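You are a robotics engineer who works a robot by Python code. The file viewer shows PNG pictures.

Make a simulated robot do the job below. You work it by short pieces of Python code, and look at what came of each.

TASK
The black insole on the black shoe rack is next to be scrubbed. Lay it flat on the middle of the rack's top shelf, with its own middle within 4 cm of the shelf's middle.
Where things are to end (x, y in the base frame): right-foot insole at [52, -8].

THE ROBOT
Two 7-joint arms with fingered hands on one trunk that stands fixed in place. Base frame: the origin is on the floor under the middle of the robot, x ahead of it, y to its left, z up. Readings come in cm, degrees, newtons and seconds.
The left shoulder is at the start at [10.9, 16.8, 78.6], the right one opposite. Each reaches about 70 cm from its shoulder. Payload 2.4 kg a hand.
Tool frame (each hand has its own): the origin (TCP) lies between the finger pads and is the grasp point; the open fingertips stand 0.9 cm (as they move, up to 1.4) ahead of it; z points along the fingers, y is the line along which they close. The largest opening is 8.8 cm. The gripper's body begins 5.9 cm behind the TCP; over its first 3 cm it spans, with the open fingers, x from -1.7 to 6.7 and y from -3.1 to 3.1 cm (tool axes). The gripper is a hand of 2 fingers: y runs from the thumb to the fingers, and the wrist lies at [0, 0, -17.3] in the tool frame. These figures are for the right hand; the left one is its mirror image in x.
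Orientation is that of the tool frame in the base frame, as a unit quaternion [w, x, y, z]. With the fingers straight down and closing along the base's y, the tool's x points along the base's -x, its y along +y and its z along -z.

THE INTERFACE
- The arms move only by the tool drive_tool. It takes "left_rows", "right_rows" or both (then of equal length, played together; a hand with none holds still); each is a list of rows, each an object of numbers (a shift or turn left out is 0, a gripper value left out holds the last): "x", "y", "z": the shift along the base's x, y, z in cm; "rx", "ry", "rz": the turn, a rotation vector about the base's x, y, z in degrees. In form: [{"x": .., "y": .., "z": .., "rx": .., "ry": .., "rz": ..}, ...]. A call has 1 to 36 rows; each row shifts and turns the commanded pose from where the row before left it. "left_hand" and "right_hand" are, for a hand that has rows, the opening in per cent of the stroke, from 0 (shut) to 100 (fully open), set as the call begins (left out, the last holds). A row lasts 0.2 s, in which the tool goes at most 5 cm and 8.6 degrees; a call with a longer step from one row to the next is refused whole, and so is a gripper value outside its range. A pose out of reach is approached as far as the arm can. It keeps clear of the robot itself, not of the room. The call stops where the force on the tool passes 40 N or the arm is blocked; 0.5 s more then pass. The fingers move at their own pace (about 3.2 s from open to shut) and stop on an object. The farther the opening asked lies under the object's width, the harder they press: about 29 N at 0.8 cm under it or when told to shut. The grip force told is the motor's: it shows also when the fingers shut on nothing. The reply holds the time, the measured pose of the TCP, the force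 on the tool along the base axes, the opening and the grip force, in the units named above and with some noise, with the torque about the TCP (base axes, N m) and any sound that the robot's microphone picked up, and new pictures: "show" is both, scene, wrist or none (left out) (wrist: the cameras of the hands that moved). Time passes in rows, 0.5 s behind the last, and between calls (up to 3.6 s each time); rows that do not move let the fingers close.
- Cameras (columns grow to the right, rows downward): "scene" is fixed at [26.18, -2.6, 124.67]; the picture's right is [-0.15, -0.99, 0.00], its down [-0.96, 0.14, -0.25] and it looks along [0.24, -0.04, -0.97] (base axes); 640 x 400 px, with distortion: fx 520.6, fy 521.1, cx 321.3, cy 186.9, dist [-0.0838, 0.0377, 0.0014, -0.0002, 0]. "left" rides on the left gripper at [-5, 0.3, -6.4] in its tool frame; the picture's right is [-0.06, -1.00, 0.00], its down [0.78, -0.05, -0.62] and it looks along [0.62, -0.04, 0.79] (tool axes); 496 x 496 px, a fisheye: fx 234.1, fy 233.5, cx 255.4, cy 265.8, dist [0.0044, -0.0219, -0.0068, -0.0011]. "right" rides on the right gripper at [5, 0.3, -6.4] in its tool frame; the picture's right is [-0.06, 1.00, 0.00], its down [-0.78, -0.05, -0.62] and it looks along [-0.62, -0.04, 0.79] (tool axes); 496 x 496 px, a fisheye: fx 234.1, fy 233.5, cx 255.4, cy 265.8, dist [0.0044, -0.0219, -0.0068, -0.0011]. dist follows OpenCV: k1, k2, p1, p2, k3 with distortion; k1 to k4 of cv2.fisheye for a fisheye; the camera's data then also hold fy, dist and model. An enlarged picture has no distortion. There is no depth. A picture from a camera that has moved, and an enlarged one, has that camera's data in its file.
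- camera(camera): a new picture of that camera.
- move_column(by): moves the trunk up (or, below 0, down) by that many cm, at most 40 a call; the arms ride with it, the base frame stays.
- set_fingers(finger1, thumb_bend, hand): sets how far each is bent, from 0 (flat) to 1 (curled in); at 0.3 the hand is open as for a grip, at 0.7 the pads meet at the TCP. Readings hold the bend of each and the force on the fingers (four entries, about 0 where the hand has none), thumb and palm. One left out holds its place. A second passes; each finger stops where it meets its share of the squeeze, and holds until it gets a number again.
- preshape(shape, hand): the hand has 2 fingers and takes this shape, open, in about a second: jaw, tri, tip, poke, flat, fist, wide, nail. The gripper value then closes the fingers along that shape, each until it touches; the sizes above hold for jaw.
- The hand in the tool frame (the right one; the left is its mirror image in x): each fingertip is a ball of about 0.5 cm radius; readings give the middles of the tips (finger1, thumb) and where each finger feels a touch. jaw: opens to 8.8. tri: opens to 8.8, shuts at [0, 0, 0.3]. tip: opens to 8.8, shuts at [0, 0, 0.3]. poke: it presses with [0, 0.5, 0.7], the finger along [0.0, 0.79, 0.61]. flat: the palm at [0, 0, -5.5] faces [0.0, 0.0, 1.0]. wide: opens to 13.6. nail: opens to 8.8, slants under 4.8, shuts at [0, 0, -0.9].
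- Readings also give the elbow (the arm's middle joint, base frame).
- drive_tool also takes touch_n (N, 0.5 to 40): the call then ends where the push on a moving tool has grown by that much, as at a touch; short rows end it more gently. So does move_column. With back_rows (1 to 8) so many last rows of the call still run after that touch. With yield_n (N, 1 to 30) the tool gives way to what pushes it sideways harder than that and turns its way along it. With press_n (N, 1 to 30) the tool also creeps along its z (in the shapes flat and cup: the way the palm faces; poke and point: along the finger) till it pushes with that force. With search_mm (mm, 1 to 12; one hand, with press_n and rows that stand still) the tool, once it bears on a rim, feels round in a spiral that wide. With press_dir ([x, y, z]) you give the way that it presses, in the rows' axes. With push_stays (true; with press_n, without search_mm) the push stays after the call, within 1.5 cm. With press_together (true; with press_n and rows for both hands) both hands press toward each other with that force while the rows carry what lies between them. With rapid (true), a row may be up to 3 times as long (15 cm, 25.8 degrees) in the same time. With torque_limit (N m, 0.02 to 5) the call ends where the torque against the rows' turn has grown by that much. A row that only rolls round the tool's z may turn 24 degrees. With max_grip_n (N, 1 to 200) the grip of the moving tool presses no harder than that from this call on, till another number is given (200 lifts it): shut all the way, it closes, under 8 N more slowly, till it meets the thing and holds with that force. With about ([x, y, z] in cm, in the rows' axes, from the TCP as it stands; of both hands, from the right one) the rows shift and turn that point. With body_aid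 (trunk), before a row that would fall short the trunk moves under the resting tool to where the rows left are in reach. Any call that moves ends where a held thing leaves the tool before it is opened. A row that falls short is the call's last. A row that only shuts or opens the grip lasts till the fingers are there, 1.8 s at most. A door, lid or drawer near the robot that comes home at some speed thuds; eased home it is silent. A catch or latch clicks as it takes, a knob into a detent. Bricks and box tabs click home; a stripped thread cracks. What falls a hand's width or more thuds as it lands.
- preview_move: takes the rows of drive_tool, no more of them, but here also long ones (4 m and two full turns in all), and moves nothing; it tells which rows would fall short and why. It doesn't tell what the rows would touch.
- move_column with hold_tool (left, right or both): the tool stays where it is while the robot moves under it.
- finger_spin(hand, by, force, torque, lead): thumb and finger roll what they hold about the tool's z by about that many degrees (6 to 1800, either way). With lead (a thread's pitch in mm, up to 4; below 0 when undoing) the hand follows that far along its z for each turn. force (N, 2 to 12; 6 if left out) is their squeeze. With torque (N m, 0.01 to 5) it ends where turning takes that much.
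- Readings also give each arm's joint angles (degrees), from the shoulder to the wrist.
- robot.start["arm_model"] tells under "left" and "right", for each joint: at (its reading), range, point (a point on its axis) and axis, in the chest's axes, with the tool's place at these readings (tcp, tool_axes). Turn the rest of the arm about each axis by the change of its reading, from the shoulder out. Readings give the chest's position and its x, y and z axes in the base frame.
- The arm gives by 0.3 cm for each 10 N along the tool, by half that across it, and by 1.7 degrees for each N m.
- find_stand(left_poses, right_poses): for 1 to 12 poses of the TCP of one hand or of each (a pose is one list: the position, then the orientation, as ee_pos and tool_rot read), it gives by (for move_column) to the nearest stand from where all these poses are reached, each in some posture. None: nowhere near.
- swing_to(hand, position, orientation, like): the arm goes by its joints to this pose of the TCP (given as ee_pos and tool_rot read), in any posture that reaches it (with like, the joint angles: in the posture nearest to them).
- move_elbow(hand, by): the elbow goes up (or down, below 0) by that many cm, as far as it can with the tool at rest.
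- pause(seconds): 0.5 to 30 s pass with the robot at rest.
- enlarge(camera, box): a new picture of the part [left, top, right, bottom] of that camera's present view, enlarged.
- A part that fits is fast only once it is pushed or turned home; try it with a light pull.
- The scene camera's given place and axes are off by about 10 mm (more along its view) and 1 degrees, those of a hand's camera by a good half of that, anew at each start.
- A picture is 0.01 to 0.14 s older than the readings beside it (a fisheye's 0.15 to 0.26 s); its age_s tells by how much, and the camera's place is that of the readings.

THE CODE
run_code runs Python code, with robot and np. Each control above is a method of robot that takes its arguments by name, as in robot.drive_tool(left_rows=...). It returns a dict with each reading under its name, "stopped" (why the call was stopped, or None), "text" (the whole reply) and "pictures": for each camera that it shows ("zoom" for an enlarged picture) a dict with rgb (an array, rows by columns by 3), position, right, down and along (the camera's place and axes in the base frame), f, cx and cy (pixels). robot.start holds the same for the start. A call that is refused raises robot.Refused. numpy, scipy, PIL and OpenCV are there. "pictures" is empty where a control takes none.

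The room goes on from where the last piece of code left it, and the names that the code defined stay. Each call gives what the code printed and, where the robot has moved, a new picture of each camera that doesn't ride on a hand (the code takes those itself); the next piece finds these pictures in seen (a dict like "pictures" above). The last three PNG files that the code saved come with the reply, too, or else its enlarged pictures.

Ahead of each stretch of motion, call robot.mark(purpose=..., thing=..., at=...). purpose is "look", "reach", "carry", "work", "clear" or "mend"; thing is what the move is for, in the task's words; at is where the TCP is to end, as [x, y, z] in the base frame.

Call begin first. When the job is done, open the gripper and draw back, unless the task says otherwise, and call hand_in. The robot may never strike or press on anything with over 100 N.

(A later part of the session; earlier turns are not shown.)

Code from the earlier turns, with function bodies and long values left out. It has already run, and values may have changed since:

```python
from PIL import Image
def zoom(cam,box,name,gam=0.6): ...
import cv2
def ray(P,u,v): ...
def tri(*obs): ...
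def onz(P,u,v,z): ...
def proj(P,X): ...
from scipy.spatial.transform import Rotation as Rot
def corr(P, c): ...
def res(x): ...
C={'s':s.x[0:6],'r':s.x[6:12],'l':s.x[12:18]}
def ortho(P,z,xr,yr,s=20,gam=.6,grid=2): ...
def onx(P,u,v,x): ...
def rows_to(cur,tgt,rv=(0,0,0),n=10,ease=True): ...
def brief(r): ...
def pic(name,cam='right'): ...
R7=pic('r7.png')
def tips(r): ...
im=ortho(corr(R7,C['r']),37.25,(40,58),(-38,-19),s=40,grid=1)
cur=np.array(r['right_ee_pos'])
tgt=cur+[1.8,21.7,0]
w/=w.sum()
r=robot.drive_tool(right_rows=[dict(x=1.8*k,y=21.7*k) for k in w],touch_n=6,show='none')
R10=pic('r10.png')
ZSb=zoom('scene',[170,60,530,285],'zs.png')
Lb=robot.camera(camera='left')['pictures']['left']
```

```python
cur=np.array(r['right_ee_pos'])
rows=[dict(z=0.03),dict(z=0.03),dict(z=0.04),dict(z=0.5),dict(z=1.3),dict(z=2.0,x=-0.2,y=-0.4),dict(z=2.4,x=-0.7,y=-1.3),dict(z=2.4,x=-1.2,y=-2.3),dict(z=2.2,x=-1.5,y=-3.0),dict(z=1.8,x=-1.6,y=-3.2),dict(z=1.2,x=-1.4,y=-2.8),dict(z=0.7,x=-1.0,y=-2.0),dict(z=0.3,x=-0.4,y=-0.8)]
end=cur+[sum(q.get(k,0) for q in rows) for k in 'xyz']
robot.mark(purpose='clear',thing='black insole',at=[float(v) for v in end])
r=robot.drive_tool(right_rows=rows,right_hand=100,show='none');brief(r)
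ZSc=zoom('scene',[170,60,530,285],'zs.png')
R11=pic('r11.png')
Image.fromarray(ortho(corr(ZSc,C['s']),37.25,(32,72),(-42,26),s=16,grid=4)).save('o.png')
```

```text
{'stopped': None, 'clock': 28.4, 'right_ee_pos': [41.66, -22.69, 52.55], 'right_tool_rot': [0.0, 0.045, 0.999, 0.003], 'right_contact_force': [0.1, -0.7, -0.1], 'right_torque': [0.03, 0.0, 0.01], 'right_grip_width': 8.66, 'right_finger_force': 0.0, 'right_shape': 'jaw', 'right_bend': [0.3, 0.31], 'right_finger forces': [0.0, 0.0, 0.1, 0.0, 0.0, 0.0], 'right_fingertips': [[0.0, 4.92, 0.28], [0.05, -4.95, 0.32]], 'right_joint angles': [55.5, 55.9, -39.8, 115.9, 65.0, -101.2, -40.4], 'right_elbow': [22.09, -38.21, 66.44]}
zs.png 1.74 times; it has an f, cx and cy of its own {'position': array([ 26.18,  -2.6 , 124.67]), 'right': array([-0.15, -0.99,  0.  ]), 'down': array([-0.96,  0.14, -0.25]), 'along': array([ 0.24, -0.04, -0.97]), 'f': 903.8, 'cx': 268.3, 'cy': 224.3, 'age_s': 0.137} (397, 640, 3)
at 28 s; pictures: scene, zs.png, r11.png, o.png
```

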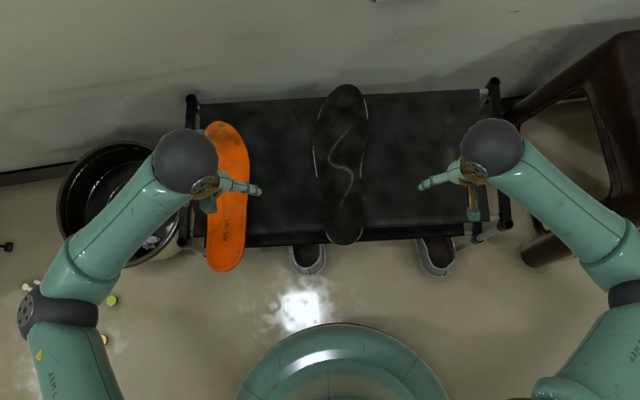

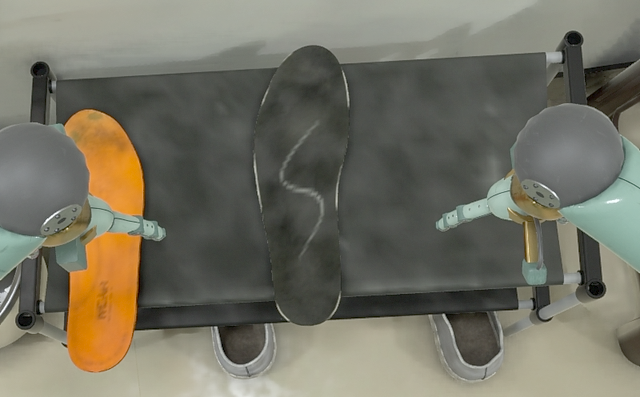

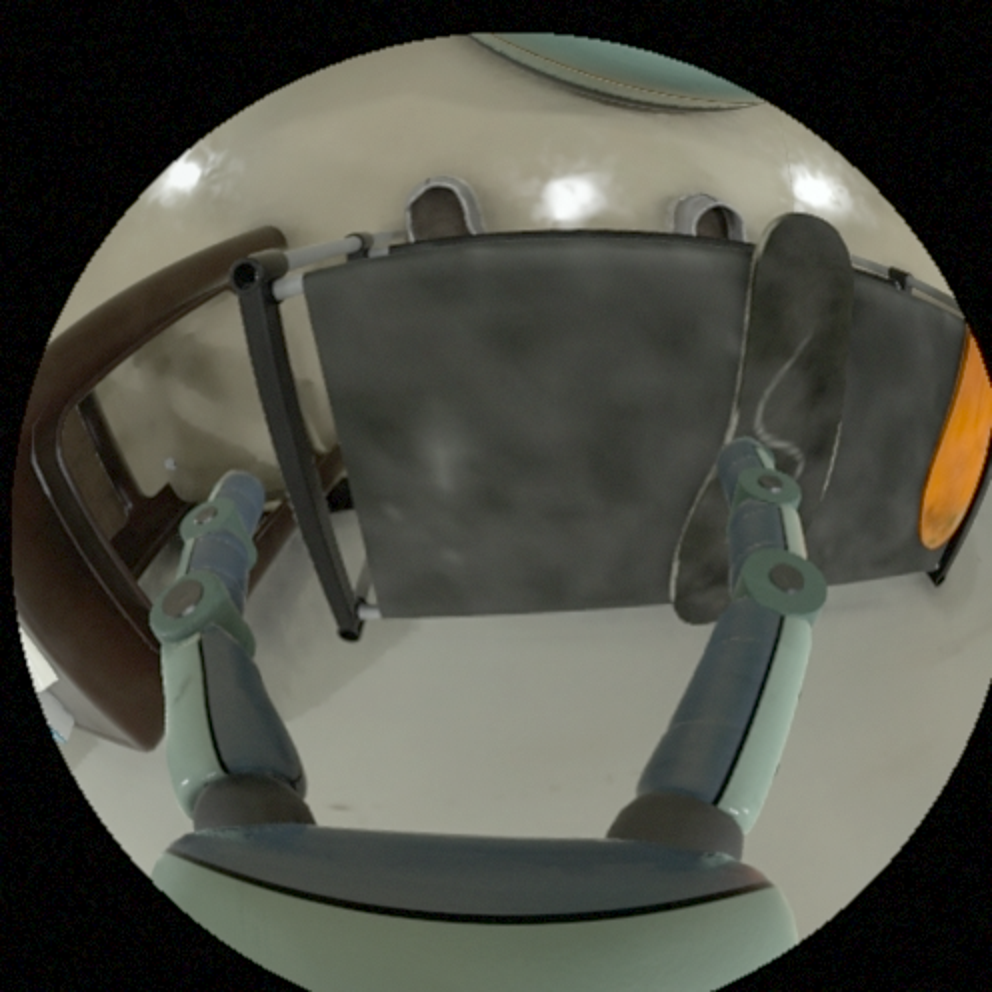

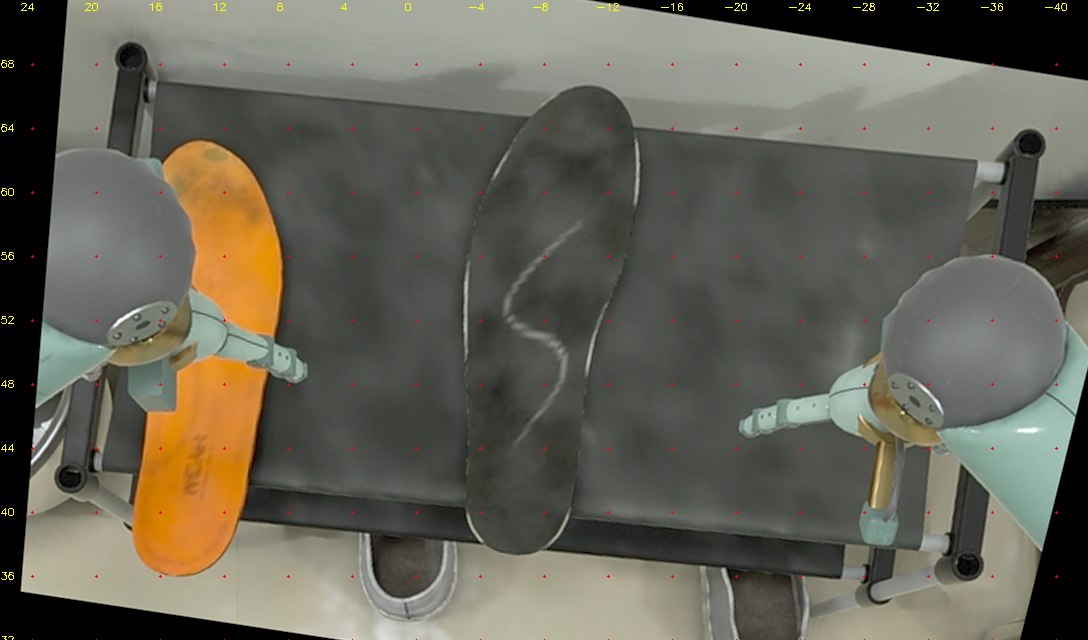

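Request:
hand_in()

```text
Handed in.
```

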